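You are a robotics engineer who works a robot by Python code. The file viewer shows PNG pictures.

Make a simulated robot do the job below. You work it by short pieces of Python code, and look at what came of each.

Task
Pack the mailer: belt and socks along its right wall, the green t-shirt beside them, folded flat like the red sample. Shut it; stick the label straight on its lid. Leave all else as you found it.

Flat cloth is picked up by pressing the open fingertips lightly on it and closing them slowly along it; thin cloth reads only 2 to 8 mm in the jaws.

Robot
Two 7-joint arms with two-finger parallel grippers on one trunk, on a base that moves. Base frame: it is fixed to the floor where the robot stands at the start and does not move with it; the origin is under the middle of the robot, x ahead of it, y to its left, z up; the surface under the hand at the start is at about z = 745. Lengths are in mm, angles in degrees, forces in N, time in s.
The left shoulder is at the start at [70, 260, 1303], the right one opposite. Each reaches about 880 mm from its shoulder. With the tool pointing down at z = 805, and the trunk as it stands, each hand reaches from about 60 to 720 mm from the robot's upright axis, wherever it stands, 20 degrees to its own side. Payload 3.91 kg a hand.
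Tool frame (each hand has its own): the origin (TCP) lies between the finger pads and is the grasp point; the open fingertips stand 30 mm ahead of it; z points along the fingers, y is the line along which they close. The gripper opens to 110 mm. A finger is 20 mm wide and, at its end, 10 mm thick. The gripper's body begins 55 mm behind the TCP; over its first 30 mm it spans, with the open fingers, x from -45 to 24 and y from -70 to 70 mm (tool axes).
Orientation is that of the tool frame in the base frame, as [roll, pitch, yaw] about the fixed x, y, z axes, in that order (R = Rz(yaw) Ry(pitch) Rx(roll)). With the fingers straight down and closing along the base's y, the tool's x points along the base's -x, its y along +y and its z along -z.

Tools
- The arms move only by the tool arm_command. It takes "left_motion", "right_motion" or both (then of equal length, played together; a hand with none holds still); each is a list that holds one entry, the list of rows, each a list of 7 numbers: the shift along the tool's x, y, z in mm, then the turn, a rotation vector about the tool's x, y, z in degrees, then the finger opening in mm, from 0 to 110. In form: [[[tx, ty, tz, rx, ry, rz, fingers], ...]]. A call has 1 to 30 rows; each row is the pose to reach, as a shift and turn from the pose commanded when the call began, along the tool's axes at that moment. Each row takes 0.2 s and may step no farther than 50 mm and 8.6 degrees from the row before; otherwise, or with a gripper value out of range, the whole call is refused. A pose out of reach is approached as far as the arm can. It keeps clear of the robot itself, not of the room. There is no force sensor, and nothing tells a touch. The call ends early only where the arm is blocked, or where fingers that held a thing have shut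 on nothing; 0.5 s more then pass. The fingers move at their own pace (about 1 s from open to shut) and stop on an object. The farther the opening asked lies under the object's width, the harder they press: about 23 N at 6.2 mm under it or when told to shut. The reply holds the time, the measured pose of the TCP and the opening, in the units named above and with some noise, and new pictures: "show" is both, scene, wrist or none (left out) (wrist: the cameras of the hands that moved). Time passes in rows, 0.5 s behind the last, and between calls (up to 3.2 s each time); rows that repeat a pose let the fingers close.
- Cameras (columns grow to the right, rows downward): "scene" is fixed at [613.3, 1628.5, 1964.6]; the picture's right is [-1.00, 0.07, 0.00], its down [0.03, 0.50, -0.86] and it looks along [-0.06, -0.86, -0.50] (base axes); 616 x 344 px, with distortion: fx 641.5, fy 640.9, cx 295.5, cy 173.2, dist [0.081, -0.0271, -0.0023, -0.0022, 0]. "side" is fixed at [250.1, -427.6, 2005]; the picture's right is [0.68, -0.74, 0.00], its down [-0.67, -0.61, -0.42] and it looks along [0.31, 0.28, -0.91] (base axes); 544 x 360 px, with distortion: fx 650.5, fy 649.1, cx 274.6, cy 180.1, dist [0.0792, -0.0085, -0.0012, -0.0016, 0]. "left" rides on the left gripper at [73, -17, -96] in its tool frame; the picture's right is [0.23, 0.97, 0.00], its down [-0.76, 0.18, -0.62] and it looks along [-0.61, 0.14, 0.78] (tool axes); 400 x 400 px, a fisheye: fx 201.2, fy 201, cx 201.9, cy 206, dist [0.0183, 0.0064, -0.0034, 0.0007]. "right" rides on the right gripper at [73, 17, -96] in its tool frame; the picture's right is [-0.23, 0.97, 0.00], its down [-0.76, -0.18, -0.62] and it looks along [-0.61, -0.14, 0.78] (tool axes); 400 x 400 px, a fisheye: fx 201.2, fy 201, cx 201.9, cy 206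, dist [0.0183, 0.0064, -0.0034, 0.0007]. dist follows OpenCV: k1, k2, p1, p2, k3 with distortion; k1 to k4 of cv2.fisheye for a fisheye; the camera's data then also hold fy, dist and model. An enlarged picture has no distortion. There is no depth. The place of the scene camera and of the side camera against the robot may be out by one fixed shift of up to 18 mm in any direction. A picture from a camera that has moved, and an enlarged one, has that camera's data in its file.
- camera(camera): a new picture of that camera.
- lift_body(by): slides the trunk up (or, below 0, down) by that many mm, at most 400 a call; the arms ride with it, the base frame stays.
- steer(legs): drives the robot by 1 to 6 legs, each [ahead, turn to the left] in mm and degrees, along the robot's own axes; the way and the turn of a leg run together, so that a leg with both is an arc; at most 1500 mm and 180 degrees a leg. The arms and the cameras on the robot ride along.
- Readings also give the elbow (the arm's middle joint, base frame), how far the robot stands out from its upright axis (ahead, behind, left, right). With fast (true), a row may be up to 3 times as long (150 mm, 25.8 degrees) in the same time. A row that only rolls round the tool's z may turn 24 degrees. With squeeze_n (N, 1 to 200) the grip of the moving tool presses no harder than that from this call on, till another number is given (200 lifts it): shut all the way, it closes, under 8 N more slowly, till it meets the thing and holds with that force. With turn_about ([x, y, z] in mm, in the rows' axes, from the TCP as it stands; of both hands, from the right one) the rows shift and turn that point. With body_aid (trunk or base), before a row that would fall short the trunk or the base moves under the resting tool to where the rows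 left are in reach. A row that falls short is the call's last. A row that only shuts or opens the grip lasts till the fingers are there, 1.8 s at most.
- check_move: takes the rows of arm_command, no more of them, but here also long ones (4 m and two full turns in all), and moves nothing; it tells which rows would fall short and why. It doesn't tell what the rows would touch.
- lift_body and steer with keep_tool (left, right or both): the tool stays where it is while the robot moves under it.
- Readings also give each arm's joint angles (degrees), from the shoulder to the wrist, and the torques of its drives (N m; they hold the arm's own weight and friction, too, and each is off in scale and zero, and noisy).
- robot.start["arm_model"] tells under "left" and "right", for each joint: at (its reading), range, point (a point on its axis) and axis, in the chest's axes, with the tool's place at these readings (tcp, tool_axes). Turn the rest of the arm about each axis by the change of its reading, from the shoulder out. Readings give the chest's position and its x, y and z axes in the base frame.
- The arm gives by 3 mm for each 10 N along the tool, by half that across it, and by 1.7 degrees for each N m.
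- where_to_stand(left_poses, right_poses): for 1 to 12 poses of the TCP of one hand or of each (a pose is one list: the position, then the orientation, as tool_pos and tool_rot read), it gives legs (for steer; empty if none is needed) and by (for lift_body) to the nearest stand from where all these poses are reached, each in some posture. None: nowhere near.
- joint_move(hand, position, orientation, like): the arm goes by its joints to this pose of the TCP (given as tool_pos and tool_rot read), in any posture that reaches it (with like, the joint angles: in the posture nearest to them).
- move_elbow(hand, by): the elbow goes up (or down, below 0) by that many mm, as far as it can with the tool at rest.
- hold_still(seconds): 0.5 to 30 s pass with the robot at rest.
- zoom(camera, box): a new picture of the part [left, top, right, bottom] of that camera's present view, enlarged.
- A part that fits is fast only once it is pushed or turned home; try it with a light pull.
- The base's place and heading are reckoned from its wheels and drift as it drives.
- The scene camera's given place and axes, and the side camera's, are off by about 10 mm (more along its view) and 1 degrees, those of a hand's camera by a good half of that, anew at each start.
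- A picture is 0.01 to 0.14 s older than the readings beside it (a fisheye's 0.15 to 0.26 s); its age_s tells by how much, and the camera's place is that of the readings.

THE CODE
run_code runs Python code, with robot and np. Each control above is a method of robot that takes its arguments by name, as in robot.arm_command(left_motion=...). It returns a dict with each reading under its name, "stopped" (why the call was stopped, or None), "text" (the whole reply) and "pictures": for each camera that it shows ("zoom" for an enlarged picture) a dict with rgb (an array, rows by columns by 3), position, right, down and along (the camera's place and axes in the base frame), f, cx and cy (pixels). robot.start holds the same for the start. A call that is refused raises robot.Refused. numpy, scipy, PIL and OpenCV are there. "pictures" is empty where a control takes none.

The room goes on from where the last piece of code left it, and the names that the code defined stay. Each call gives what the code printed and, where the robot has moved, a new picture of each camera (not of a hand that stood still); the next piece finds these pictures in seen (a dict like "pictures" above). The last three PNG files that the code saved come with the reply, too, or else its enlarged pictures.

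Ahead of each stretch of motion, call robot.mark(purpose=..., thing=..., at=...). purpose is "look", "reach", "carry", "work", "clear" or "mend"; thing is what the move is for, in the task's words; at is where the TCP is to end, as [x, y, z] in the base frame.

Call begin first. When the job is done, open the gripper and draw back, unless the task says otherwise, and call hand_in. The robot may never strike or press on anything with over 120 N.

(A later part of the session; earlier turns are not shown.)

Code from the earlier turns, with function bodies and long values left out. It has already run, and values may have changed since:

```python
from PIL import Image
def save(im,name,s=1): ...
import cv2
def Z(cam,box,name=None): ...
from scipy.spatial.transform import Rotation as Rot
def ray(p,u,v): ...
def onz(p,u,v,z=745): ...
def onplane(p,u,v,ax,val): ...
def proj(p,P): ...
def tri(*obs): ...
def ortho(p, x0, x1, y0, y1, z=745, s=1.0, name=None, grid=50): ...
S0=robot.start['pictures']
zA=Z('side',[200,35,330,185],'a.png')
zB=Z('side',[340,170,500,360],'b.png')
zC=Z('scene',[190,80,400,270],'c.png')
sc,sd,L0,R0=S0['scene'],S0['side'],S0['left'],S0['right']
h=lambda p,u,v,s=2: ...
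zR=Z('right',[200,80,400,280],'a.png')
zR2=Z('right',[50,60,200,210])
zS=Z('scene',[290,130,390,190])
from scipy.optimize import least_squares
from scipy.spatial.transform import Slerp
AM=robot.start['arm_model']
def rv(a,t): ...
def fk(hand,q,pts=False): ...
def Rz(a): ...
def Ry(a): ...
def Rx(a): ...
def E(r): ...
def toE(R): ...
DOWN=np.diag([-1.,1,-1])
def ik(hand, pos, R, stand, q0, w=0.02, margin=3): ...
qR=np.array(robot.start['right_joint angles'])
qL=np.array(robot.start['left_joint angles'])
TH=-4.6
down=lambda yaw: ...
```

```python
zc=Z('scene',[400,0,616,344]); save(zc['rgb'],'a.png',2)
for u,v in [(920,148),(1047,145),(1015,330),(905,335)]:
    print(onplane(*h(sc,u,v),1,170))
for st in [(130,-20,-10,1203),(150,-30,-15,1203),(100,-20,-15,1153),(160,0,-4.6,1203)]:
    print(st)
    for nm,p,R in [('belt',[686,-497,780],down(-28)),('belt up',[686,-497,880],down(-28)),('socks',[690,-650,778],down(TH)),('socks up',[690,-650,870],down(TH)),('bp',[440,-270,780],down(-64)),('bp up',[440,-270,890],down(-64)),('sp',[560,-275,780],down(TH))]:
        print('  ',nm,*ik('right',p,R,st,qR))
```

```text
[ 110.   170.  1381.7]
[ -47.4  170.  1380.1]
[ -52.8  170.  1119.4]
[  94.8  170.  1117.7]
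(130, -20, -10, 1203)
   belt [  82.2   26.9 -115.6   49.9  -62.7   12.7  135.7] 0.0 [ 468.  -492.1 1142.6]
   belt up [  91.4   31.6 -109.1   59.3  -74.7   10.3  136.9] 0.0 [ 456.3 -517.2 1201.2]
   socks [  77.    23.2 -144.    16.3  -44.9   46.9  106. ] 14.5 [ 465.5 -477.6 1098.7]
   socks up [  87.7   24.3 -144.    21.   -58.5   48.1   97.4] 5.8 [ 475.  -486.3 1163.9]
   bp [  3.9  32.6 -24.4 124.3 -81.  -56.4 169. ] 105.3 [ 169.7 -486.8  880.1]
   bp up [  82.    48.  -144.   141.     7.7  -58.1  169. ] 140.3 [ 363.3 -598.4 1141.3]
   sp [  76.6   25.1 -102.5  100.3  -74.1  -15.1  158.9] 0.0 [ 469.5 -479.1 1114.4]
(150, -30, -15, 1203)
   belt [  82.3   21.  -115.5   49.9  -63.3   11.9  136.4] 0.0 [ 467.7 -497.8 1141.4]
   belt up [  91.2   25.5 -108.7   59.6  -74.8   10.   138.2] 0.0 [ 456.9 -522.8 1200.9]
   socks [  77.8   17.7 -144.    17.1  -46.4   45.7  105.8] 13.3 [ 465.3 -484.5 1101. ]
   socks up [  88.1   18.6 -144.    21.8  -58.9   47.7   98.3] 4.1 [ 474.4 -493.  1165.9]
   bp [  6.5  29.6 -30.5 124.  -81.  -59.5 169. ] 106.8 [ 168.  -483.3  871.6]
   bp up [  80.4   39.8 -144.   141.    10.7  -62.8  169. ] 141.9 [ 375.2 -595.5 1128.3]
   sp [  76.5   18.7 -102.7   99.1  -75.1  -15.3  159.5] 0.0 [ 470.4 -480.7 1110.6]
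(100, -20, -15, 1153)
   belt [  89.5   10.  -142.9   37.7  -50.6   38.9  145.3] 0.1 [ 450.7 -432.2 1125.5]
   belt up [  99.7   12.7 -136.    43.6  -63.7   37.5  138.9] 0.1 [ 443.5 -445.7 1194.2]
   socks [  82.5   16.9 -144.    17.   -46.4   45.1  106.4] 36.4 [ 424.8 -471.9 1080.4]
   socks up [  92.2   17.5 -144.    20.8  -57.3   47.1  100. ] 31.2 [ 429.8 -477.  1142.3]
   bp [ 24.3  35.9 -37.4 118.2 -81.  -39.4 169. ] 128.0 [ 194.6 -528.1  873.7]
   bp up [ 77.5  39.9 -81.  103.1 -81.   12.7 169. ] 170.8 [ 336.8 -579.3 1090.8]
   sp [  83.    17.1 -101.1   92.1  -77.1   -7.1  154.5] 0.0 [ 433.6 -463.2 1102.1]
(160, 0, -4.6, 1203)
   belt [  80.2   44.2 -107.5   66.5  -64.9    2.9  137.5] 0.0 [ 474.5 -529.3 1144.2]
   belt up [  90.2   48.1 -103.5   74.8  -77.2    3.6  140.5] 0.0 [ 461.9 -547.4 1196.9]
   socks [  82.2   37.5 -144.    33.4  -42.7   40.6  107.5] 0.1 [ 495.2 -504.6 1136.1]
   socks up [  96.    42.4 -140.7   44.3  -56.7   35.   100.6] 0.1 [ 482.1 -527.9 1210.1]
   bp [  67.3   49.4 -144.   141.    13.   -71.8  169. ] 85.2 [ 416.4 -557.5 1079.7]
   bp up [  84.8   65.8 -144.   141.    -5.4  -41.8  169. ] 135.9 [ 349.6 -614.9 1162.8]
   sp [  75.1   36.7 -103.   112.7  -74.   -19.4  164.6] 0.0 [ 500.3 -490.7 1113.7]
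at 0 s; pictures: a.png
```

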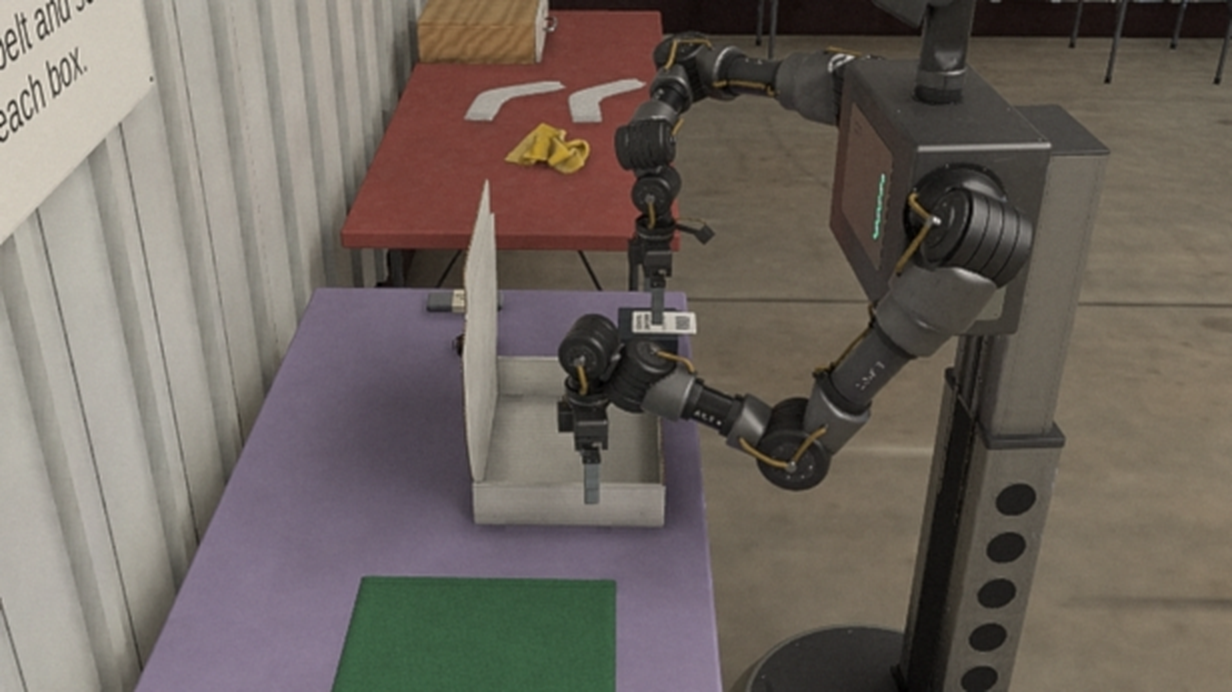

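```python
ST={'r':robot.start}; CMD={}; GR={'left':110.,'right':110.}
def meas(hand,r=None):
    r=r or ST['r']; return np.array(r[hand+'_tool_pos'],float),E(r[hand+'_tool_rot'])
def sync(*hands):
    for hd in hands or ('left','right'): CMD[hd]=meas(hd)
sync()
def stand(r=None):
    r=r or ST['r'];c=r['chest position'];a=r['chest axes'][0]
    return (c[0],c[1],np.degrees(np.arctan2(a[1],a[0])),c[2])
def rep(r,hands=('left','right')):
    ST['r']=r
    if r.get('stopped'): print('STOPPED:',r['stopped'])
    for hd in hands:
        print(hd,np.array(r[hd+'_tool_pos']),np.array(r[hd+'_tool_rot']),'w',r[hd+'_width'],'q',np.round(r[hd+'_joint angles']).astype(int),'elb',r[hd+'_elbow'])
    print('t',r['time'],'stand',np.array(stand(r)))
def build(W,step=42,rstep=7.5,smooth=1.2,start=None):
    # W: {hand:[(p,R,g[,step]),...]}
    hs=list(W);n=len(W[hs[0]]);K={}
    for hd in hs:
        p,R=(start or CMD)[hd];g=GR[hd];K[hd]=[(p,R,g)]
        for w in W[hd]:
            p=np.array(w[0],float) if w[0] is not None else p
            R=w[1] if w[1] is not None else R
            g=w[2] if len(w)>2 and w[2] is not None else g
            K[hd].append((p,R,g))
    T=[0]
    for i in range(n):
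        d=0.05
        for hd in hs:
            a,b=K[hd][i],K[hd][i+1];w=W[hd][i];s=w[3] if len(w)>3 else step
            d=max(d,np.linalg.norm(b[0]-a[0])/s,np.degrees(Rot.from_matrix(a[1].T@b[1]).magnitude())/rstep)
            if len(w)>4: d=max(d,w[4])
        T.append(T[-1]+d)
    T=np.array(T);N=int(np.ceil(T[-1]+smooth));out={}
    tt=np.arange(1,N+1)*(T[-1]+smooth)/N
    for hd in hs:
        P=np.array([k[0] for k in K[hd]]);G=np.array([k[2] for k in K[hd]]);sl=Slerp(T,Rot.from_matrix([k[1] for k in K[hd]]))
        L=[]
        for t in tt:
            ts=np.clip(t-np.linspace(0,smooth,9),0,T[-1])
            p=np.array([np.interp(ts,T,P[:,j]).mean() for j in range(3)])
            L.append((p,sl(ts).mean().as_matrix(),float(np.interp(ts,T,G).mean())))
        out[hd]=L
    return out
def torows(hd,L,start=None):
    p0,R0=start or CMD[hd]
    return [[float(x) for x in np.r_[R0.T@(p-p0),np.degrees(Rot.from_matrix(R0.T@R).as_rotvec()),np.clip(g,0,110)]] for p,R,g in L]
def check(W,**kw):
    P=build(W,**kw);N=len(next(iter(P.values())))
    idx=np.unique(np.linspace(0,N-1,min(N,30)).round().astype(int))
    r=robot.check_move(**{hd+'_motion':[torows(hd,[P[hd][i] for i in idx])] for hd in P})
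    print(N,'rows:',r['text'])
def play(P,show='none',quiet=False,**kw):
    N=len(next(iter(P.values())));nc=int(np.ceil(N/30));cuts=np.linspace(0,N,nc+1).round().astype(int)
    for a,b in zip(cuts[:-1],cuts[1:]):
        args={hd+'_motion':[torows(hd,P[hd][a:b])] for hd in P}
        if show!='none' and b==N: args['show']=show
        r=robot.arm_command(**args,**kw);ST['r']=r
        for hd in P: CMD[hd]=P[hd][b-1][:2];GR[hd]=P[hd][b-1][2]
        err=max(np.linalg.norm(meas(hd)[0]-CMD[hd][0]) for hd in P)
        if r.get('stopped') or err>12:
            print('!!',r['text']);break
    if not quiet:
        rep(r,list(P)); print('dev',{hd:meas(hd)[0]-CMD[hd][0] for hd in P})
    return r
def go(left=None,right=None,show='none',step=42,rstep=7.5,smooth=1.2,quiet=False,**kw):
    W={k:v for k,v in (('left',left),('right',right)) if v}
    return play(build(W,step,rstep,smooth),show,quiet,**kw)
def grip(left=None,right=None,n=1,**kw):
    P={hd:[(CMD[hd][0],CMD[hd][1],GR[hd]+(g-GR[hd])*(i+1)/n) for i in range(n)] for hd,g in (('left',left),('right',right)) if g is not None}
    return play(P,**kw)
RT=Rz(TH)
def T2B(X,Y,z): return RT@np.array([X,Y,z],float)
def B2T(p): return RT.T@np.array(p,float)
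RparkL=Rz(25)@Ry(-25)@DOWN
check({'left':[([470,170,960],None),([400,330,1130],RparkL)]})
print(ik('left',[400,330,1130],RparkL,stand(),qL))
```

```text
10 rows: left hand would fall short: row 1, 2, 3, 4, 5, 6, 7, 8, 9, 10 (row 1: joint 6 at its end (1 is at the shoulder); short by 16.0 mm and 0.0 degrees; the last pose is in reach with the trunk moved by -150.0 mm; with body_aid the robot looks for a place from which the rows are in reach)
(array([  66.5,   56.4, -100.8,  141. ,   81. , -112. ,   32.2]), 105.6, array([ 283. ,  558.5, 1203.6]))
at 0 s; pictures: scene, side
```

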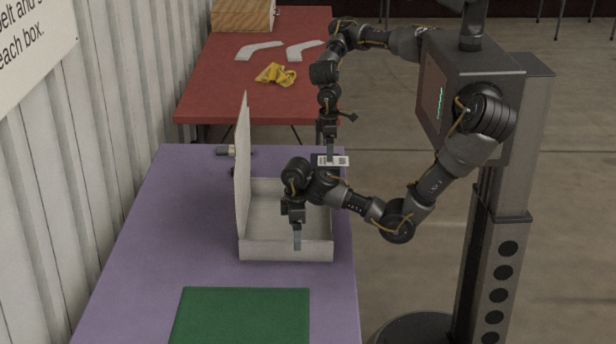

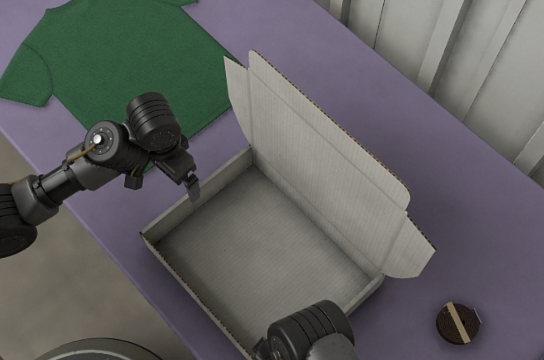

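```python
def simj(hand,q0,q1,st):
    for s in np.linspace(0,1,9):
        p,R,P=fk(hand,q0+(q1-q0)*s,True);Rc=Rz(st[2]);c=np.array([st[0],st[1],st[3]])
        print(round(s,2),Rc@p+c,'z',np.round(Rc@R[:,2],2).tolist(),'wrist',Rc@P[5]+c,'elb',Rc@P[3]+c)
for p,R in [([470,400,1050],Rz(0)@Ry(-25)@DOWN),([450,400,1050],Rz(-30)@DOWN),([480,420,1080],Rz(15)@Ry(-30)@DOWN)]:
    q,e,el=ik('left',p,R,stand(),qR);print(q,e,el)
    simj('left',qL,q,stand())
```

```text
[ 92.   68.4 -94.  128.2 -74.6 -22.1 147.1] 0.0 [ 238.1  600.7 1306.5]
0.0 [519.5  91.1 884.7] z [-0.0, 0.0, -1.0] wrist [ 519.6   90.9 1074.7] elb [244.4 193.8 972.2]
0.12 [605.7 118.  961.1] z [0.43, 0.12, -0.89] wrist [ 524.    95.1 1131.1] elb [293.3 252.4 995.8]
0.25 [ 655.6  125.4 1039.5] z [0.73, 0.11, -0.67] wrist [ 517.   104.9 1167.7] elb [ 332.4  311.6 1033.3]
0.38 [ 672.2  126.1 1095.7] z [0.88, -0.0, -0.48] wrist [ 505.9  126.5 1187.5] elb [ 358.   370.1 1081.2]
0.5 [ 665.3  137.4 1119. ] z [0.9, -0.13, -0.41] wrist [ 493.9  162.9 1197. ] elb [ 367.2  426.5 1135. ]
0.62 [ 643.   173.  1113.9] z [0.86, -0.21, -0.47] wrist [ 480.1  213.6 1202.7] elb [ 358.8  479.2 1189.7]
0.75 [ 606.1  236.2 1093.1] z [0.77, -0.2, -0.61] wrist [ 460.4  274.5 1209. ] elb [ 332.9  526.8 1239.8]
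0.88 [ 549.7  317.9 1069.5] z [0.62, -0.11, -0.77] wrist [ 430.9  339.1 1216.3] elb [ 291.5  567.8 1280.2]
1.0 [ 470.  400. 1050.] z [0.42, 0.0, -0.91] wrist [ 389.7  399.9 1222.2] elb [ 238.1  600.7 1306.5]
[ 105.1   58.4 -109.2  115.2  -81.     4.4  115.8] 0.0 [ 288.2  567.2 1351. ]
0.0 [519.5  91.1 884.7] z [-0.0, 0.0, -1.0] wrist [ 519.6   90.9 1074.7] elb [244.4 193.8 972.2]
0.12 [617.   91.8 970.1] z [0.48, 0.08, -0.87] wrist [ 525.9   76.3 1136.2] elb [ 301.4  243.3 1002.3]
0.25 [ 667.9   71.5 1052.6] z [0.78, -0.01, -0.63] wrist [ 520.6   72.9 1172.6] elb [ 347.9  293.6 1046.3]
0.38 [ 678.5   51.8 1100.8] z [0.86, -0.19, -0.47] wrist [ 514.2   87.5 1189.3] elb [ 380.1  344.2 1100.6]
0.5 [ 665.8   58.7 1106.5] z [0.81, -0.34, -0.47] wrist [ 511.2  123.3 1196.1] elb [ 395.5  394.3 1160.6]
0.62 [ 640.8  108.2 1084.7] z [0.69, -0.37, -0.62] wrist [ 509.2  178.9 1202. ] elb [ 392.7  442.8 1221. ]
0.75 [ 601.5  197.1 1059. ] z [0.52, -0.27, -0.81] wrist [ 502.   249.  1212.3] elb [ 372.2  488.6 1276.3]
0.88 [ 538.9  304.1 1046.1] z [0.29, -0.11, -0.95] wrist [ 483.3  325.7 1226.5] elb [ 336.1  530.5 1321.2]
1.0 [ 450.  400. 1050.] z [0.0, 0.0, -1.0] wrist [ 449.9  399.9 1240. ] elb [ 288.2  567.2 1351. ]
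[100.3  66.3 -99.3 129.9 -81.  -26.1 167.1] 0.0 [ 248.3  594.3 1330. ]
0.0 [519.5  91.1 884.7] z [-0.0, 0.0, -1.0] wrist [ 519.6   90.9 1074.7] elb [244.4 193.8 972.2]
0.12 [608.4 112.5 970.9] z [0.45, 0.12, -0.89] wrist [ 523.8   89.  1139.4] elb [298.6 250.3 999.9]
0.25 [ 657.3  114.5 1057. ] z [0.75, 0.11, -0.65] wrist [ 514.6   94.2 1180.8] elb [ 342.   307.6 1042.2]
0.38 [ 671.5  112.1 1117. ] z [0.89, -0.01, -0.45] wrist [ 501.8  113.3 1202.5] elb [ 370.5  364.4 1095.4]
0.5 [ 663.8  124.3 1141.3] z [0.92, -0.13, -0.38] wrist [ 489.5  149.5 1212.7] elb [ 381.   419.4 1154.2]
0.62 [ 643.5  165.3 1136.6] z [0.88, -0.19, -0.44] wrist [ 476.6  201.9 1219.6] elb [ 372.4  471.4 1212.8]
0.75 [ 610.3  237.3 1117.7] z [0.8, -0.15, -0.58] wrist [ 458.   265.4 1227.7] elb [ 345.4  518.9 1265.3]
0.88 [ 557.5  328.9 1097.1] z [0.68, -0.02, -0.74] wrist [ 429.2  332.7 1237.2] elb [ 302.6  560.4 1305.9]
1.0 [ 480.  420. 1080.] z [0.48, 0.13, -0.87] wrist [ 388.2  395.3 1244.5] elb [ 248.3  594.3 1330. ]
at 0 s; pictures: none, as the robot has not moved
```

```python
check({'left':[([510,290,890],None)]})
q1,e,el=ik('left',[510,290,890],DOWN,stand(),qL,margin=0.1);print(q1,e,el)
Rp=Rz(10)@Ry(-25)@DOWN
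q,e,el=ik('left',[450,420,1080],Rp,stand(),qR);print(q,e,el)
simj('left',q1,q,stand())
```

```text
6 rows: left hand would fall short: row 1, 2, 3, 4, 5, 6 (row 1: the arm would meet the robot's body; short by 16.0 mm and 0.0 degrees; another posture of the arm reaches the last pose; with body_aid the robot looks for a place from which the rows are in reach)
[  17.9    1.2    3.7  100.2   -0.  -114.9   -3.8] 14.6 [215.9 270.  952.4]
[102.5  69.7 -99.7 132.9 -81.  -19.3 161.9] 0.0 [ 227.2  604.6 1332.1]
0.0 [513.5 290.2 881.5] z [0.06, 0.0, -1.0] wrist [ 502.8  289.5 1071.2] elb [215.9 270.  952.4]
0.12 [ 616.7  288.6 1002.3] z [0.5, 0.2, -0.84] wrist [ 522.6  249.9 1162.8] elb [275.2 319.4 988.9]
0.25 [ 669.2  254.1 1117.7] z [0.81, 0.2, -0.55] wrist [ 515.5  216.5 1222.8] elb [ 320.9  368.  1039.1]
0.38 [ 678.   208.5 1192.7] z [0.95, 0.04, -0.31] wrist [ 497.8  200.5 1252.3] elb [ 349.7  415.4 1098.2]
0.5 [ 661.3  180.5 1214.3] z [0.96, -0.15, -0.24] wrist [ 479.1  208.1 1260.7] elb [ 359.4  460.9 1160.9]
0.62 [ 633.   192.1 1193.3] z [0.9, -0.25, -0.35] wrist [ 461.3  239.6 1259.4] elb [ 349.7  503.7 1221.1]
0.75 [ 593.8  247.8 1152.5] z [0.81, -0.22, -0.55] wrist [ 440.5  289.5 1256.7] elb [ 322.   542.7 1273. ]
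0.88 [ 535.   332.7 1111.8] z [0.65, -0.08, -0.75] wrist [ 411.2  348.5 1255.1] elb [ 279.5  576.8 1311.4]
1.0 [ 450.  420. 1080.] z [0.42, 0.07, -0.91] wrist [ 370.9  406.  1252.2] elb [ 227.2  604.6 1332.1]
at 0 s; pictures: scene, side
```

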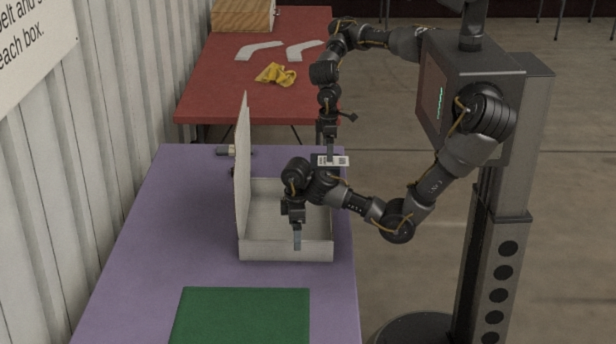

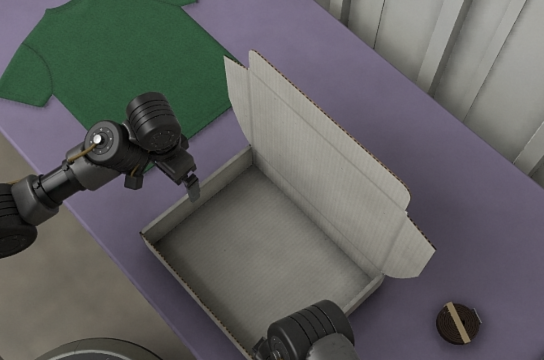

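```python
robot.mark(purpose='clear',thing='left hand away from the mailer lid',at=[450,420,1080])
r=robot.move_elbow(hand='left',by=230);rep(r);sync()
check({'left':[([490,200,960],None),([450,420,1080],Rp)]})
```

```text
left [520.1  90.7 885.1] [ 180.     0.1 -179.9] w 110.0 q [  23   -9  -19   90   -1 -115   21] elb [245.0, 194.0, 972.0]
right [ 381.6 -336.2  935.4] [-180.     0.   179.7] w 110.0 q [  81   54 -102  126  -77  -16  161] elb [310.0, -551.0, 1259.0]
t 0.5 stand [   0.2   -0.1    0.  1302.8]
11 rows: left hand would fall short: row 1, 2, 3, 4, 5, 6, 7, 8, 9, 10, 11 (row 1: joint 6 at its end (1 is at the shoulder); short by 15.0 mm and 0.0 degrees; another posture of the arm reaches the last pose; with body_aid the robot looks for a place from which the rows are in reach)
at 0 s; pictures: scene, side
```

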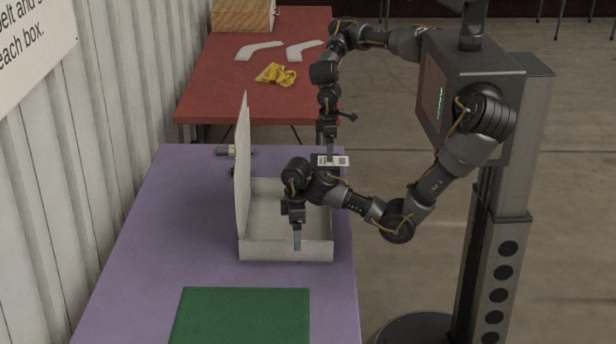

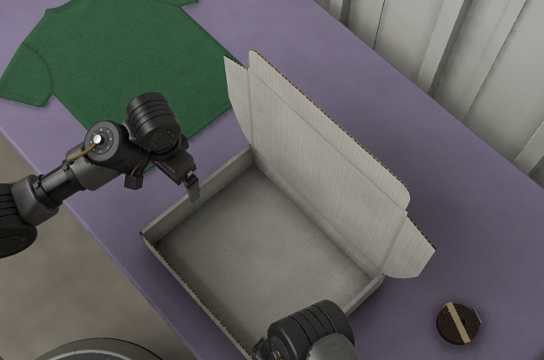

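```python
print(r['text'][:300])
def toolpts(p,R,g=110):
    L=[[0,g/2+8,30],[0,-g/2-8,30],[-45,70,-55],[-45,-70,-55],[24,70,-55],[24,-70,-55],[-45,0,-120],[90,0,-96]]
    return np.array(L)@R.T+p
res=[]
st=stand();Rc=Rz(st[2]);c=np.array([st[0],st[1],st[3]])
for P_ in [[380,400,950],[350,450,950],[400,450,1000],[350,500,1000],[400,520,1000],[330,420,900]]:
  for yaw in (0,-30,20):
    for pit in (0,-20):
      for seed in (qR,(qR+qL)/2,0.7*qR+0.3*qL):
        R=Rz(yaw)@Ry(pit)@DOWN
        q,e,el=ik('left',P_,R,st,seed)
        if e>1: continue
        m=1e9
        for s in np.linspace(0,1,15):
            p,Rr=fk('left',qL+(q-qL)*s);pts=toolpts(Rc@p+c,Rc@Rr)
            for a in pts:
                d=np.linalg.norm([max(0,660-a[0]),max(0,a[1]-110),max(0,a[2]-1160)]);m=min(m,d)
        res.append((round(m),P_,yaw,pit,np.round(q).tolist(),np.round(el).tolist()))
for x in sorted(res,reverse=True)[:25]: print(x)
```

```text
time: 0.5
left_tool_pos: [520.1, 90.7, 885.1]
left_tool_rot: [180.0, 0.1, -179.9]
left_width: 110.0
left_joint angles: [23.3, -8.6, -18.6, 90.2, -0.7, -115.0, 21.1]
left_joint torques: [18.73, -3.42, -0.75, 11.08, -0.05, 0.08, -0.07]
left_elbow: [245.0, 194.0, 972.0]
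left hand out of reach, approach
(88, [350, 500, 1000], -30, 0, [-38.0, 118.0, 3.0, 123.0, -47.0, 0.0, 103.0], [204.0, 594.0, 1425.0])
(54, [330, 420, 900], -30, -20, [36.0, 84.0, -73.0, 129.0, -40.0, -27.0, 87.0], [117.0, 634.0, 1254.0])
(53, [330, 420, 900], 0, -20, [37.0, 80.0, -73.0, 133.0, -49.0, -42.0, 124.0], [134.0, 628.0, 1233.0])
(41, [350, 450, 950], -30, -20, [43.0, 89.0, -69.0, 128.0, -49.0, -17.0, 90.0], [103.0, 638.0, 1284.0])
(40, [350, 450, 950], 0, -20, [44.0, 85.0, -68.0, 133.0, -58.0, -32.0, 128.0], [122.0, 635.0, 1266.0])
(40, [330, 420, 900], 20, -20, [44.0, 74.0, -76.0, 135.0, -69.0, -49.0, 161.0], [170.0, 615.0, 1210.0])
(39, [330, 420, 900], 0, -20, [50.0, 80.0, -87.0, 133.0, -46.0, -42.0, 124.0], [142.0, 628.0, 1243.0])
(39, [330, 420, 900], -30, -20, [50.0, 85.0, -88.0, 129.0, -38.0, -27.0, 87.0], [121.0, 634.0, 1260.0])
(36, [350, 500, 1000], 0, -20, [49.0, 94.0, -65.0, 131.0, -59.0, -20.0, 123.0], [80.0, 640.0, 1312.0])
(35, [350, 500, 1000], -30, -20, [49.0, 96.0, -66.0, 125.0, -53.0, -6.0, 87.0], [68.0, 640.0, 1320.0])
(34, [380, 400, 950], -30, -20, [47.0, 78.0, -66.0, 130.0, -60.0, -23.0, 101.0], [155.0, 625.0, 1242.0])
(33, [350, 450, 950], 20, -20, [50.0, 79.0, -70.0, 136.0, -75.0, -38.0, 161.0], [155.0, 626.0, 1244.0])
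(31, [350, 500, 1000], 20, -20, [51.0, 89.0, -63.0, 134.0, -72.0, -27.0, 152.0], [106.0, 638.0, 1291.0])
(30, [350, 450, 950], 0, -20, [58.0, 85.0, -83.0, 133.0, -57.0, -32.0, 128.0], [125.0, 635.0, 1273.0])
(30, [350, 450, 950], -30, -20, [57.0, 89.0, -83.0, 128.0, -49.0, -17.0, 90.0], [104.0, 638.0, 1285.0])
(28, [400, 520, 1000], 0, -20, [51.0, 88.0, -61.0, 121.0, -64.0, -16.0, 118.0], [110.0, 638.0, 1289.0])
(28, [400, 520, 1000], -30, -20, [51.0, 90.0, -62.0, 114.0, -60.0, -3.0, 83.0], [103.0, 638.0, 1295.0])
(28, [400, 450, 1000], -30, -20, [52.0, 84.0, -61.0, 125.0, -65.0, -11.0, 97.0], [134.0, 633.0, 1273.0])
(28, [330, 420, 900], 20, -20, [54.0, 74.0, -89.0, 135.0, -64.0, -49.0, 161.0], [179.0, 615.0, 1224.0])
(25, [400, 520, 1000], 20, -20, [53.0, 84.0, -61.0, 123.0, -74.0, -24.0, 145.0], [132.0, 634.0, 1275.0])
(25, [330, 420, 900], -30, 0, [50.0, 70.0, -72.0, 125.0, -80.0, -22.0, 111.0], [196.0, 606.0, 1209.0])
(24, [350, 500, 1000], -30, -20, [63.0, 96.0, -79.0, 125.0, -56.0, -6.0, 87.0], [66.0, 640.0, 1311.0])
(23, [400, 450, 1000], 0, -20, [55.0, 80.0, -62.0, 130.0, -75.0, -23.0, 135.0], [157.0, 628.0, 1261.0])
(23, [350, 500, 1000], 0, -20, [63.0, 94.0, -78.0, 131.0, -61.0, -20.0, 123.0], [78.0, 640.0, 1306.0])
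(22, [350, 500, 1000], 20, -20, [65.0, 89.0, -77.0, 134.0, -72.0, -27.0, 152.0], [107.0, 638.0, 1293.0])
at 0 s; pictures: none, as the robot has not moved
```

```python
for W in ([([545,130,895],Ry(-15)@DOWN),([560,350,950],Ry(-30)@DOWN)],
          [([540,100,890],Ry(-12)@DOWN),([560,350,950],Ry(-30)@DOWN),([520,430,1060],Rz(10)@Ry(-40)@DOWN)],
          [([530,130,870],Ry(-15)@DOWN),([500,350,870],Ry(-20)@DOWN)]):
    check({'left':W})
```

```text
9 rows: every row is in reach
13 rows: left hand would fall short: row 10, 11, 12, 13 (row 10: the arm would meet the robot's body; short by 5.0 mm and 0.0 degrees; another posture of the arm reaches the last pose; with body_aid the robot looks for a place from which the rows are in reach)
9 rows: every row is in reach
at 0 s; pictures: scene, side
```

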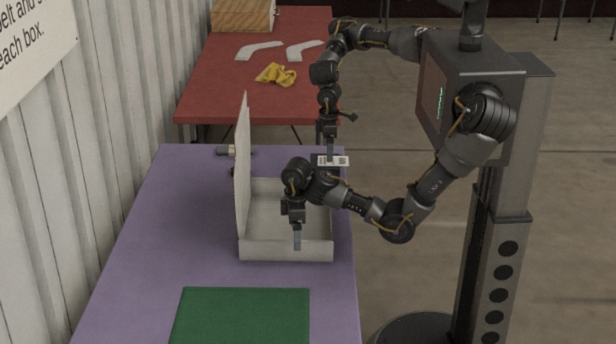

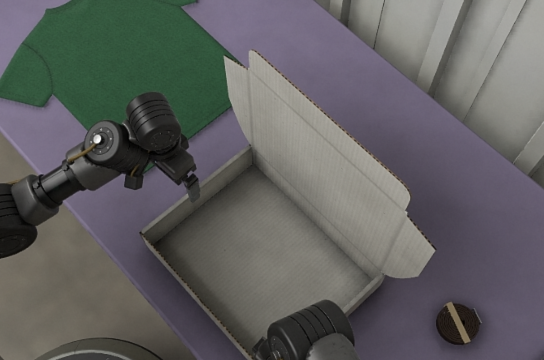

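```python
r=go(left=[([545,130,895],Ry(-15)@DOWN),([560,350,950],Ry(-30)@DOWN)],show='wrist')
qLn=np.array(r['left_joint angles'])
Rp=Rz(0)@Ry(-25)@DOWN
q,e,el=ik('left',[470,430,1080],Rp,stand(),qR);print(q,e,el)
simj('left',qLn,q,stand())
L1=robot.camera(camera='left')['pictures']['left']
```

```text
left [560.6 350.3 950.2] [179.9  29.7 179.8] w 110.0 q [ 19  -4  20 110  -2 -99 -19] elb [222.0, 243.0, 955.0]
t 2.6 stand [   0.2   -0.     0.  1302.8]
dev {'left': array([0.6, 0.3, 0.2])}
[ 95.8  72.6 -91.6 126.4 -77.  -16.3 142. ] 0.0 [ 211.9  612.3 1316.2]
0.0 [560.4 350.4 950.2] z [0.5, 0.0, -0.87] wrist [ 466.4  350.4 1115.3] elb [221.9 243.3 955.3]
0.12 [ 644.7  331.8 1094.2] z [0.79, 0.12, -0.6] wrist [ 495.2  308.1 1209. ] elb [278.2 299.3 987.7]
0.25 [ 677.5  278.  1213.9] z [0.95, 0.07, -0.3] wrist [ 496.7  265.1 1270.8] elb [ 321.5  354.2 1034.4]
0.38 [ 674.4  215.6 1278.4] z [0.99, -0.11, -0.11] wrist [ 486.6  236.2 1298.9] elb [ 348.2  407.5 1090.4]
0.5 [ 656.4  176.5 1281.7] z [0.95, -0.29, -0.11] wrist [ 475.6  231.4 1301.7] elb [ 356.   458.1 1150.3]
0.62 [ 634.7  184.  1240.7] z [0.89, -0.37, -0.27] wrist [ 465.7  254.5 1291.5] elb [ 344.3  505.3 1208.4]
0.75 [ 604.8  242.4 1181.8] z [0.8, -0.31, -0.51] wrist [ 452.3  301.9 1278.1] elb [ 314.3  547.7 1258.8]
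0.88 [ 553.2  334.6 1125.5] z [0.66, -0.16, -0.74] wrist [ 428.4  364.6 1265.6] elb [ 268.7  583.9 1296.2]
1.0 [ 470.  430. 1080.] z [0.42, 0.0, -0.91] wrist [ 389.7  429.9 1252.2] elb [ 211.9  612.3 1316.2]
at 3 s; pictures: scene, left, side
```

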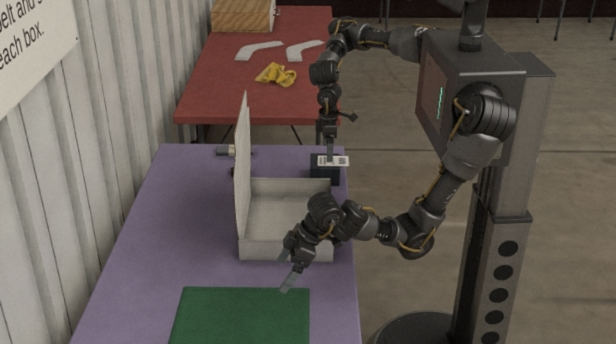

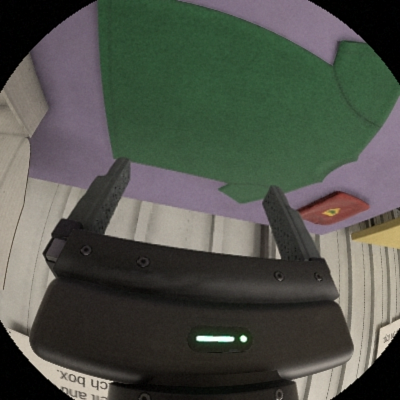

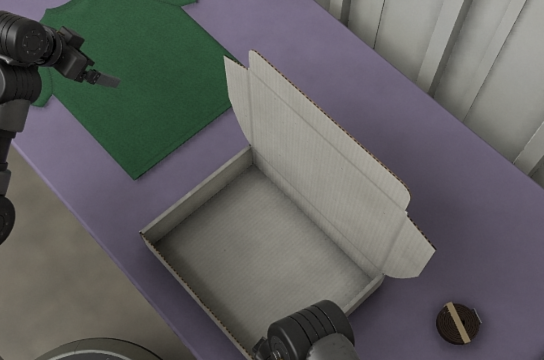

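```python
zs1=Z('left',[290,175,365,250]);save(zs1['rgb'],'a.png',2.5)
zs2=Z('left',[90,0,400,310]);save(zs2['rgb'],'b.png',2.5)
_=ortho(L1,300,1150,0,1100,name='c.png',s=1.1)
sd1=robot.camera(camera='side')['pictures']['side'];sc1=robot.camera(camera='scene')['pictures']['scene']
```

```text
at 3 s; pictures: a.png, b.png, c.png
```

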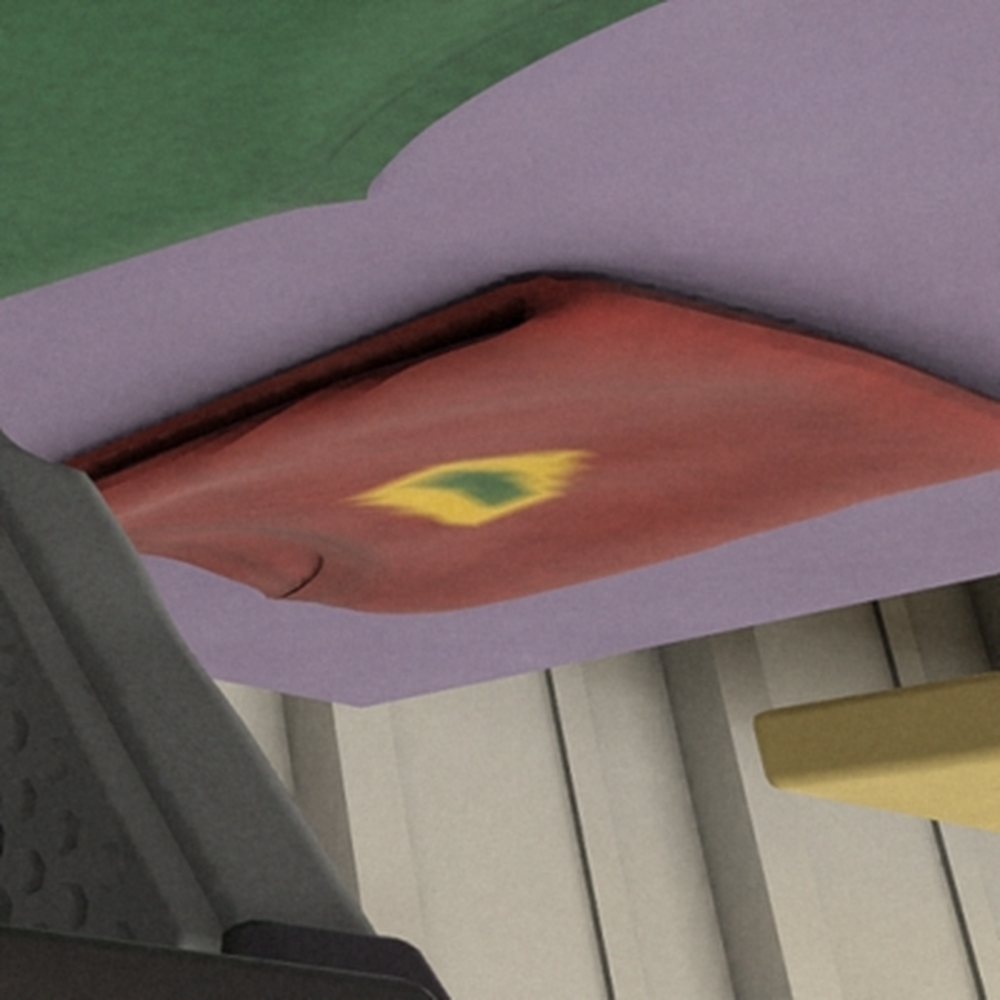

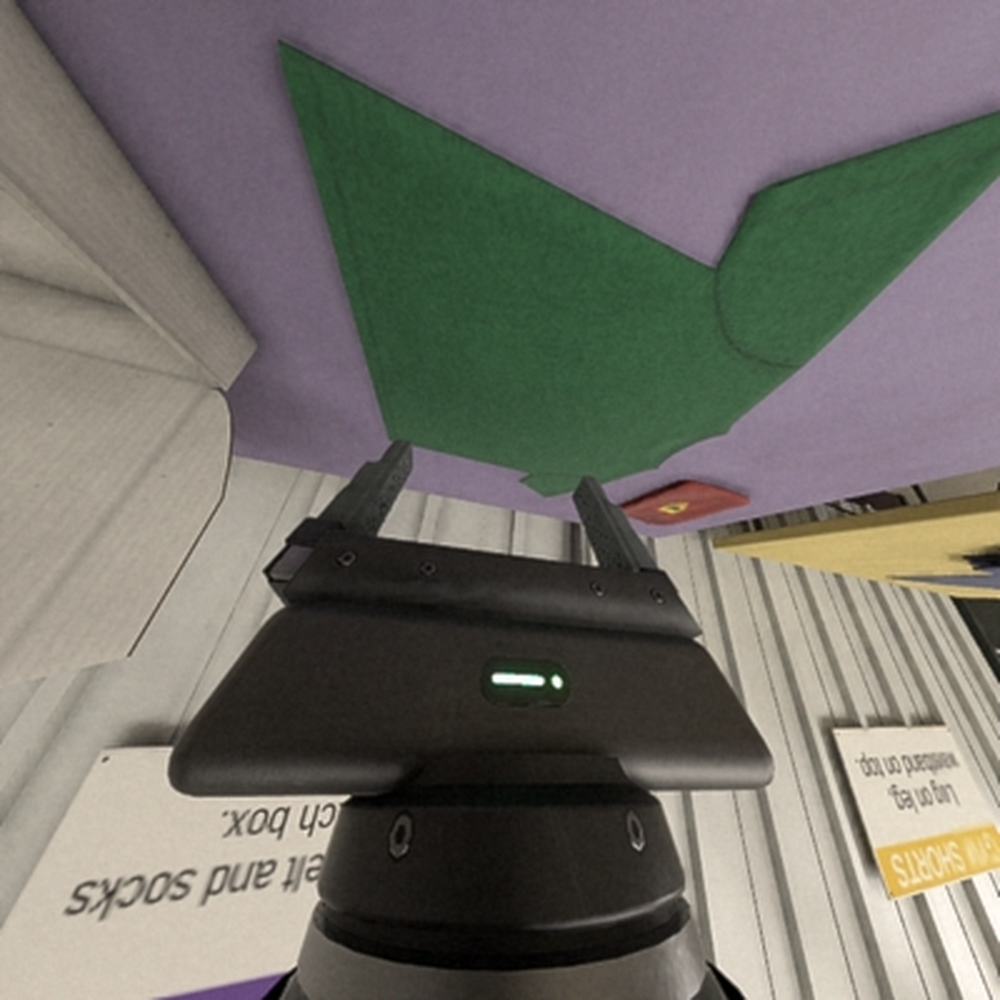

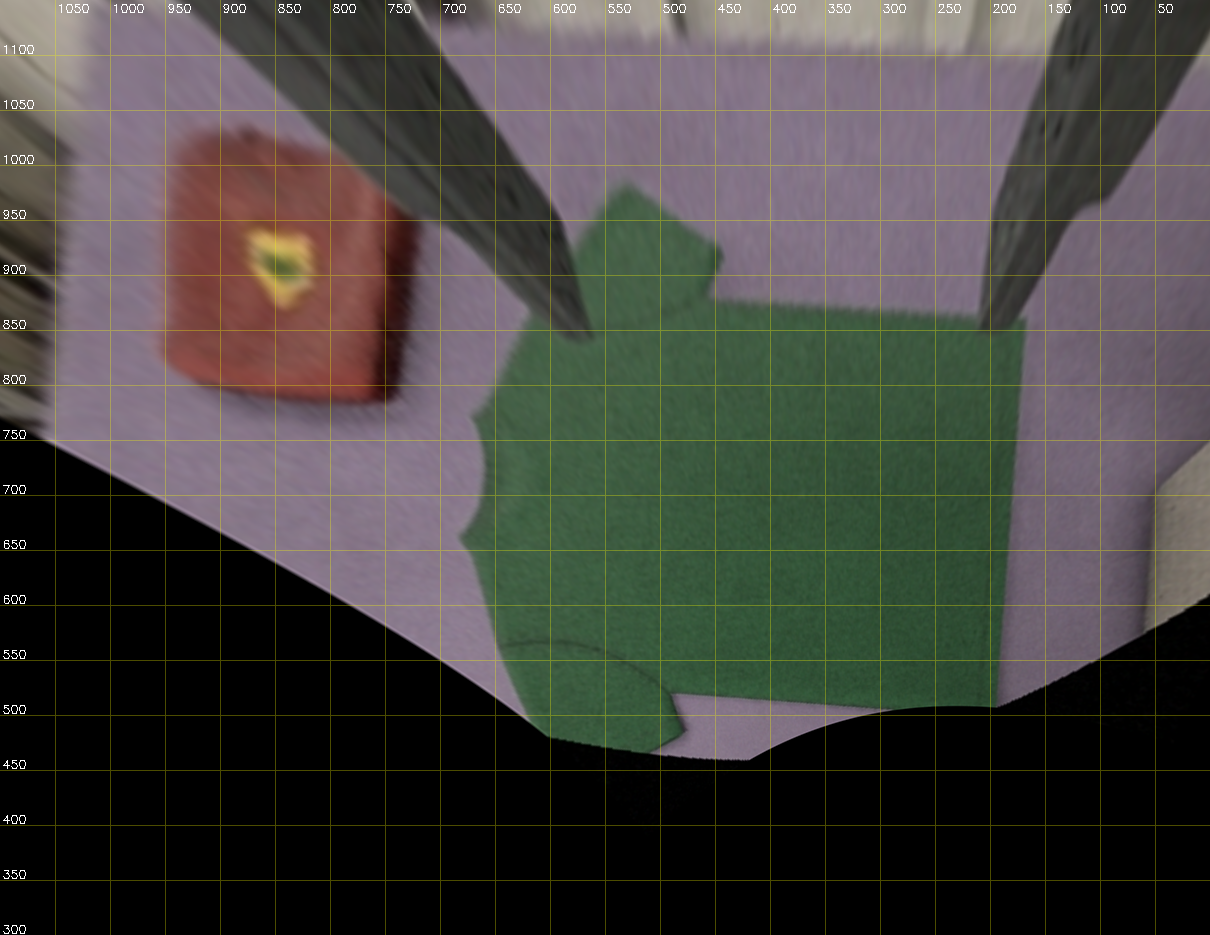

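```python
r=robot.joint_move(hand='left',position=[470,430,1080],orientation=[float(a) for a in toE(Rp)],like=[float(a) for a in q]);rep(r);sync()
L2=robot.camera(camera='left')['pictures']['left']
zl2=Z('left',[60,0,340,280]);save(zl2['rgb'],'a.png',2.5)
_=ortho(L2,300,1150,0,1100,name='c.png',s=1.1)
sd2=robot.camera(camera='side')['pictures']['side'];sc2=robot.camera(camera='scene')['pictures']['scene']
save(sd2['rgb'],'b.png',2)
```

```text
left [ 470.5  430.2 1079.6] [179.8  24.9 179.8] w 110.0 q [ 98  72 -95 126 -76 -16 142] elb [212.0, 612.0, 1320.0]
right [ 381.7 -336.3  935.4] [-180.     0.   179.7] w 110.0 q [  81   55 -102  126  -77  -15  161] elb [310.0, -551.0, 1258.0]
t 7.1 stand [   0.2   -0.     0.  1301.5]
at 7 s; pictures: scene, left, side, a.png, c.png, b.png
```

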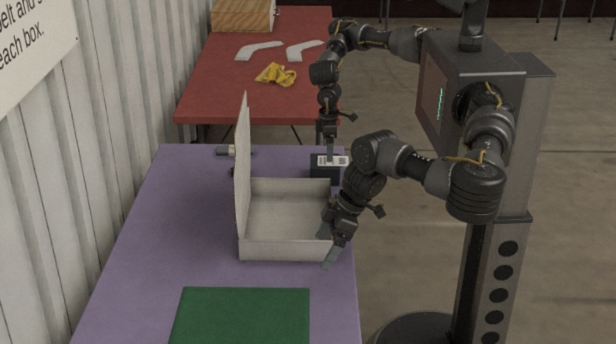

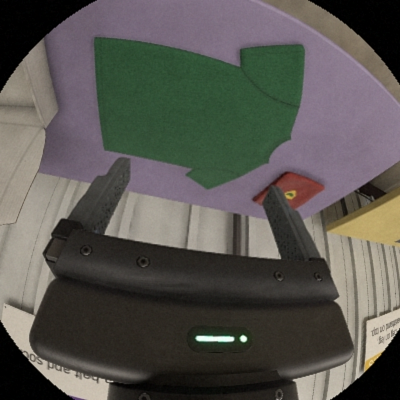

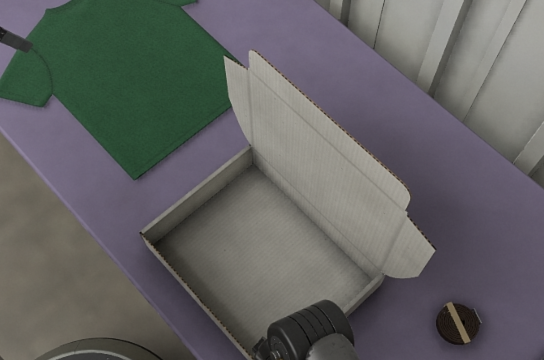

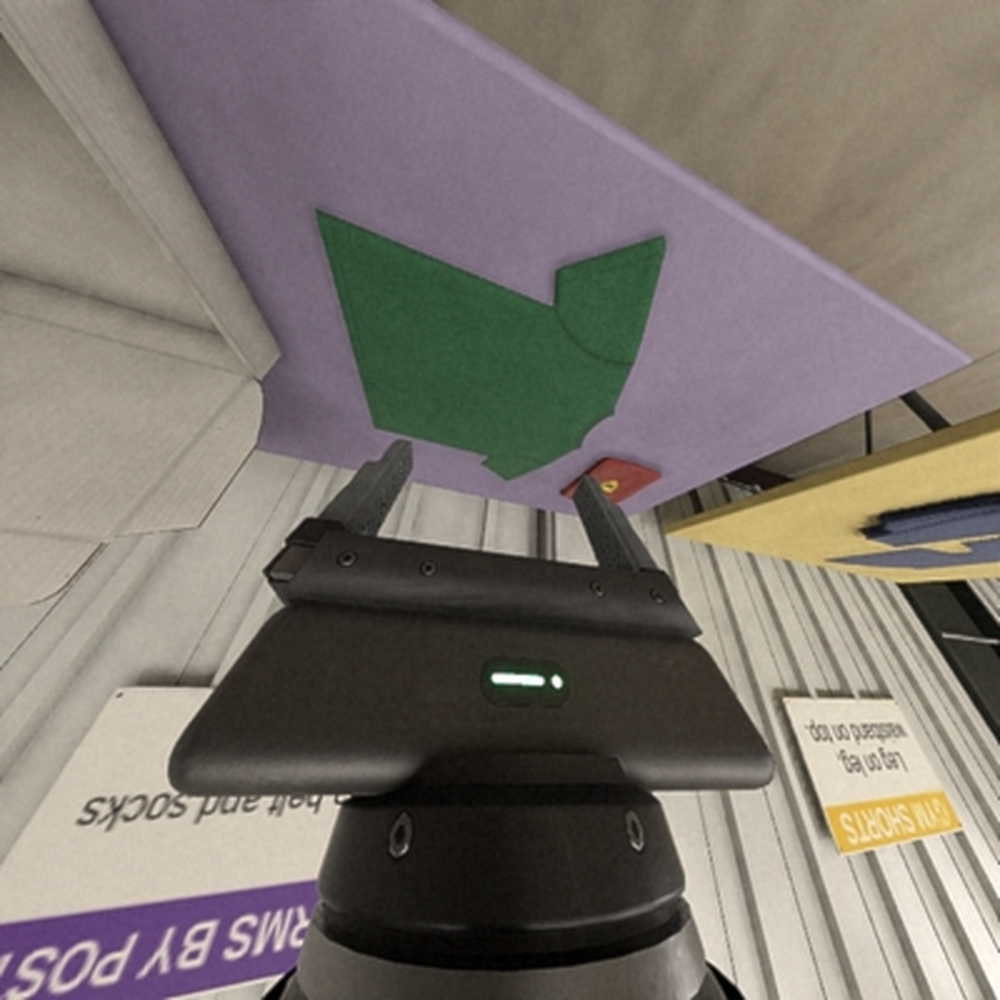

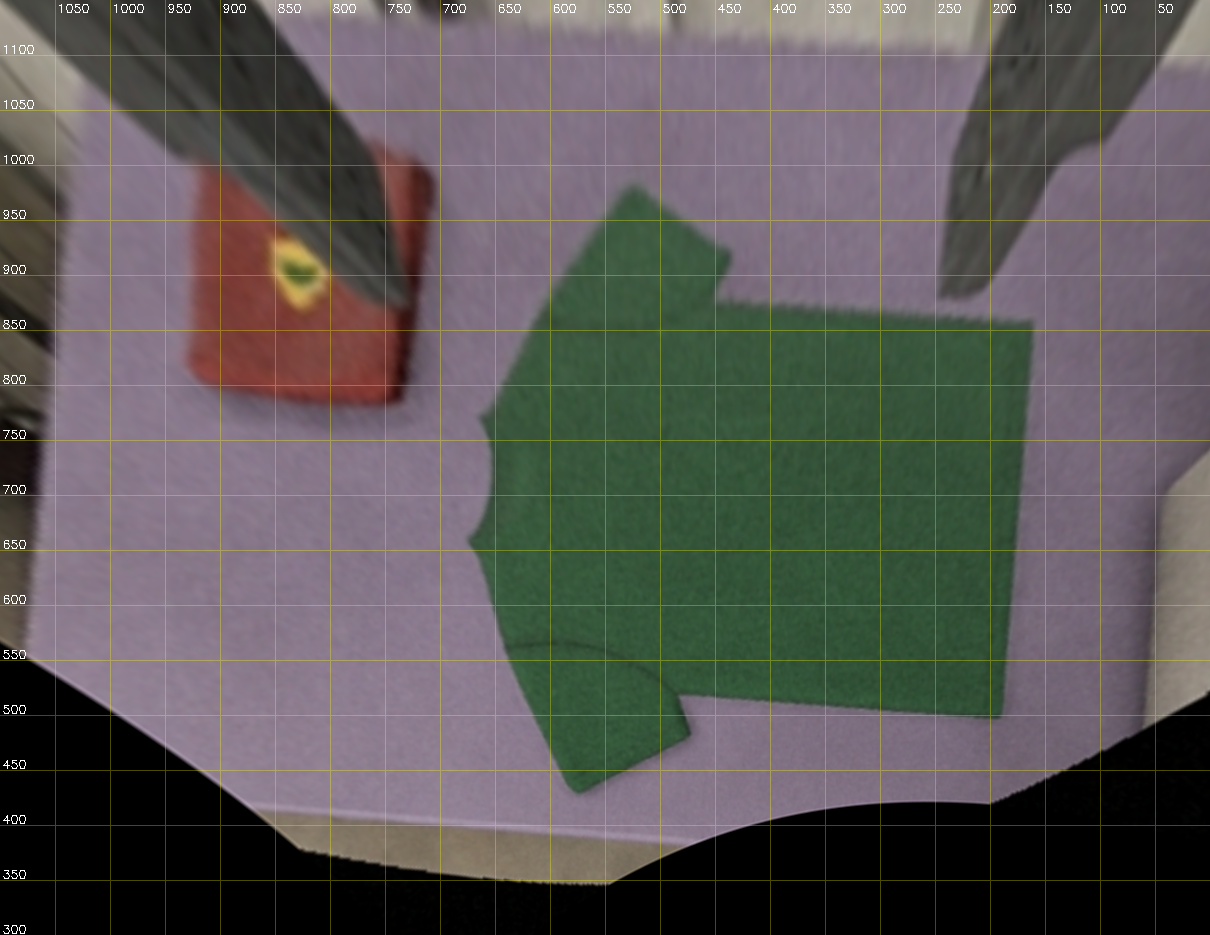

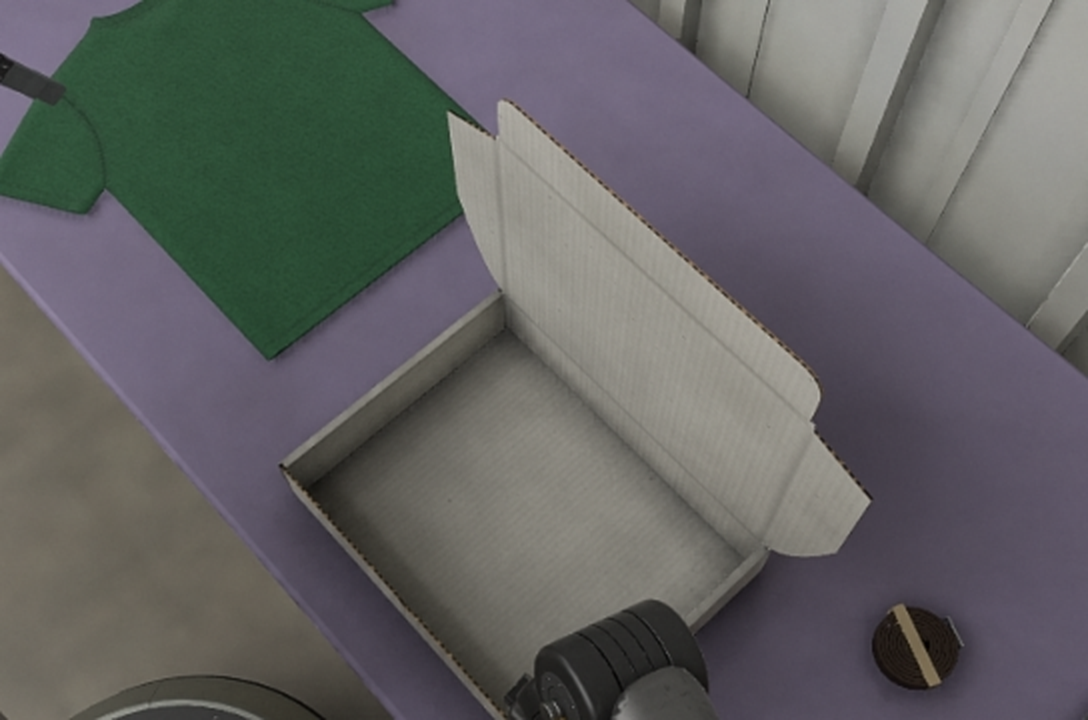

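```python
def crop(p,pts,name,half=14,s=14,marks=None):
    tiles=[]
    for i,(u,v) in enumerate(pts):
        M=np.array([[s,0,-(u-half)*s],[0,s,-(v-half)*s]],float)
        t=cv2.warpAffine(np.ascontiguousarray(p['rgb']),M,(2*half*s,2*half*s),flags=cv2.INTER_CUBIC)
        c=half*s;cv2.drawMarker(t,(c,c),(255,0,0),0,12,1);cv2.putText(t,str(i),(5,20),0,.7,(255,255,0),2)
        tiles.append(t)
    while len(tiles)%4: tiles.append(np.zeros_like(tiles[0]))
    Image.fromarray(np.vstack([np.hstack(tiles[i:i+4]) for i in range(0,len(tiles),4)])).save(name)
def draw(p,polys,name,s=2.5,col=(255,0,0)):
    im=cv2.resize(np.ascontiguousarray(p['rgb']),None,fx=s,fy=s,interpolation=cv2.INTER_CUBIC)
    for P in polys:
        P=np.atleast_2d(np.array(P,float))
        if len(P)>1: P=np.vstack([np.linspace(a,b,12) for a,b in zip(P[:-1],P[1:])])
        uv=((proj(p,P)+.5)*s-.5).round().astype(np.int32)
        if len(uv)==1: cv2.drawMarker(im,tuple(int(a) for a in uv[0]),col,0,12,1)
        else: cv2.polylines(im,[uv],False,col,1,cv2.LINE_AA)
    Image.fromarray(im).save(name)
def fingerpolys(hand,g=110):
    p,R=meas(hand);out=[]
    for sg in (1,-1):
        y=sg*g/2;y2=sg*(g/2+10)
        out.append(np.array([[10,y,-30],[10,y,30],[-10,y,30],[-10,y,-30]])@R.T+p)
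        out.append(np.array([[10,y,30],[10,y2,30],[10,y2,0]])@R.T+p)
    return out
zfL=Z('left',[70,100,330,260]);draw(zfL,fingerpolys('left'),'a.png',3)
zfR=Z('right',[70,100,340,260]);draw(zfR,fingerpolys('right'),'b.png',3)
zsd=Z('side',[0,0,300,260]);save(zsd['rgb'],'c.png',2.5)
```

```text
at 7 s; pictures: a.png, b.png, c.png
```

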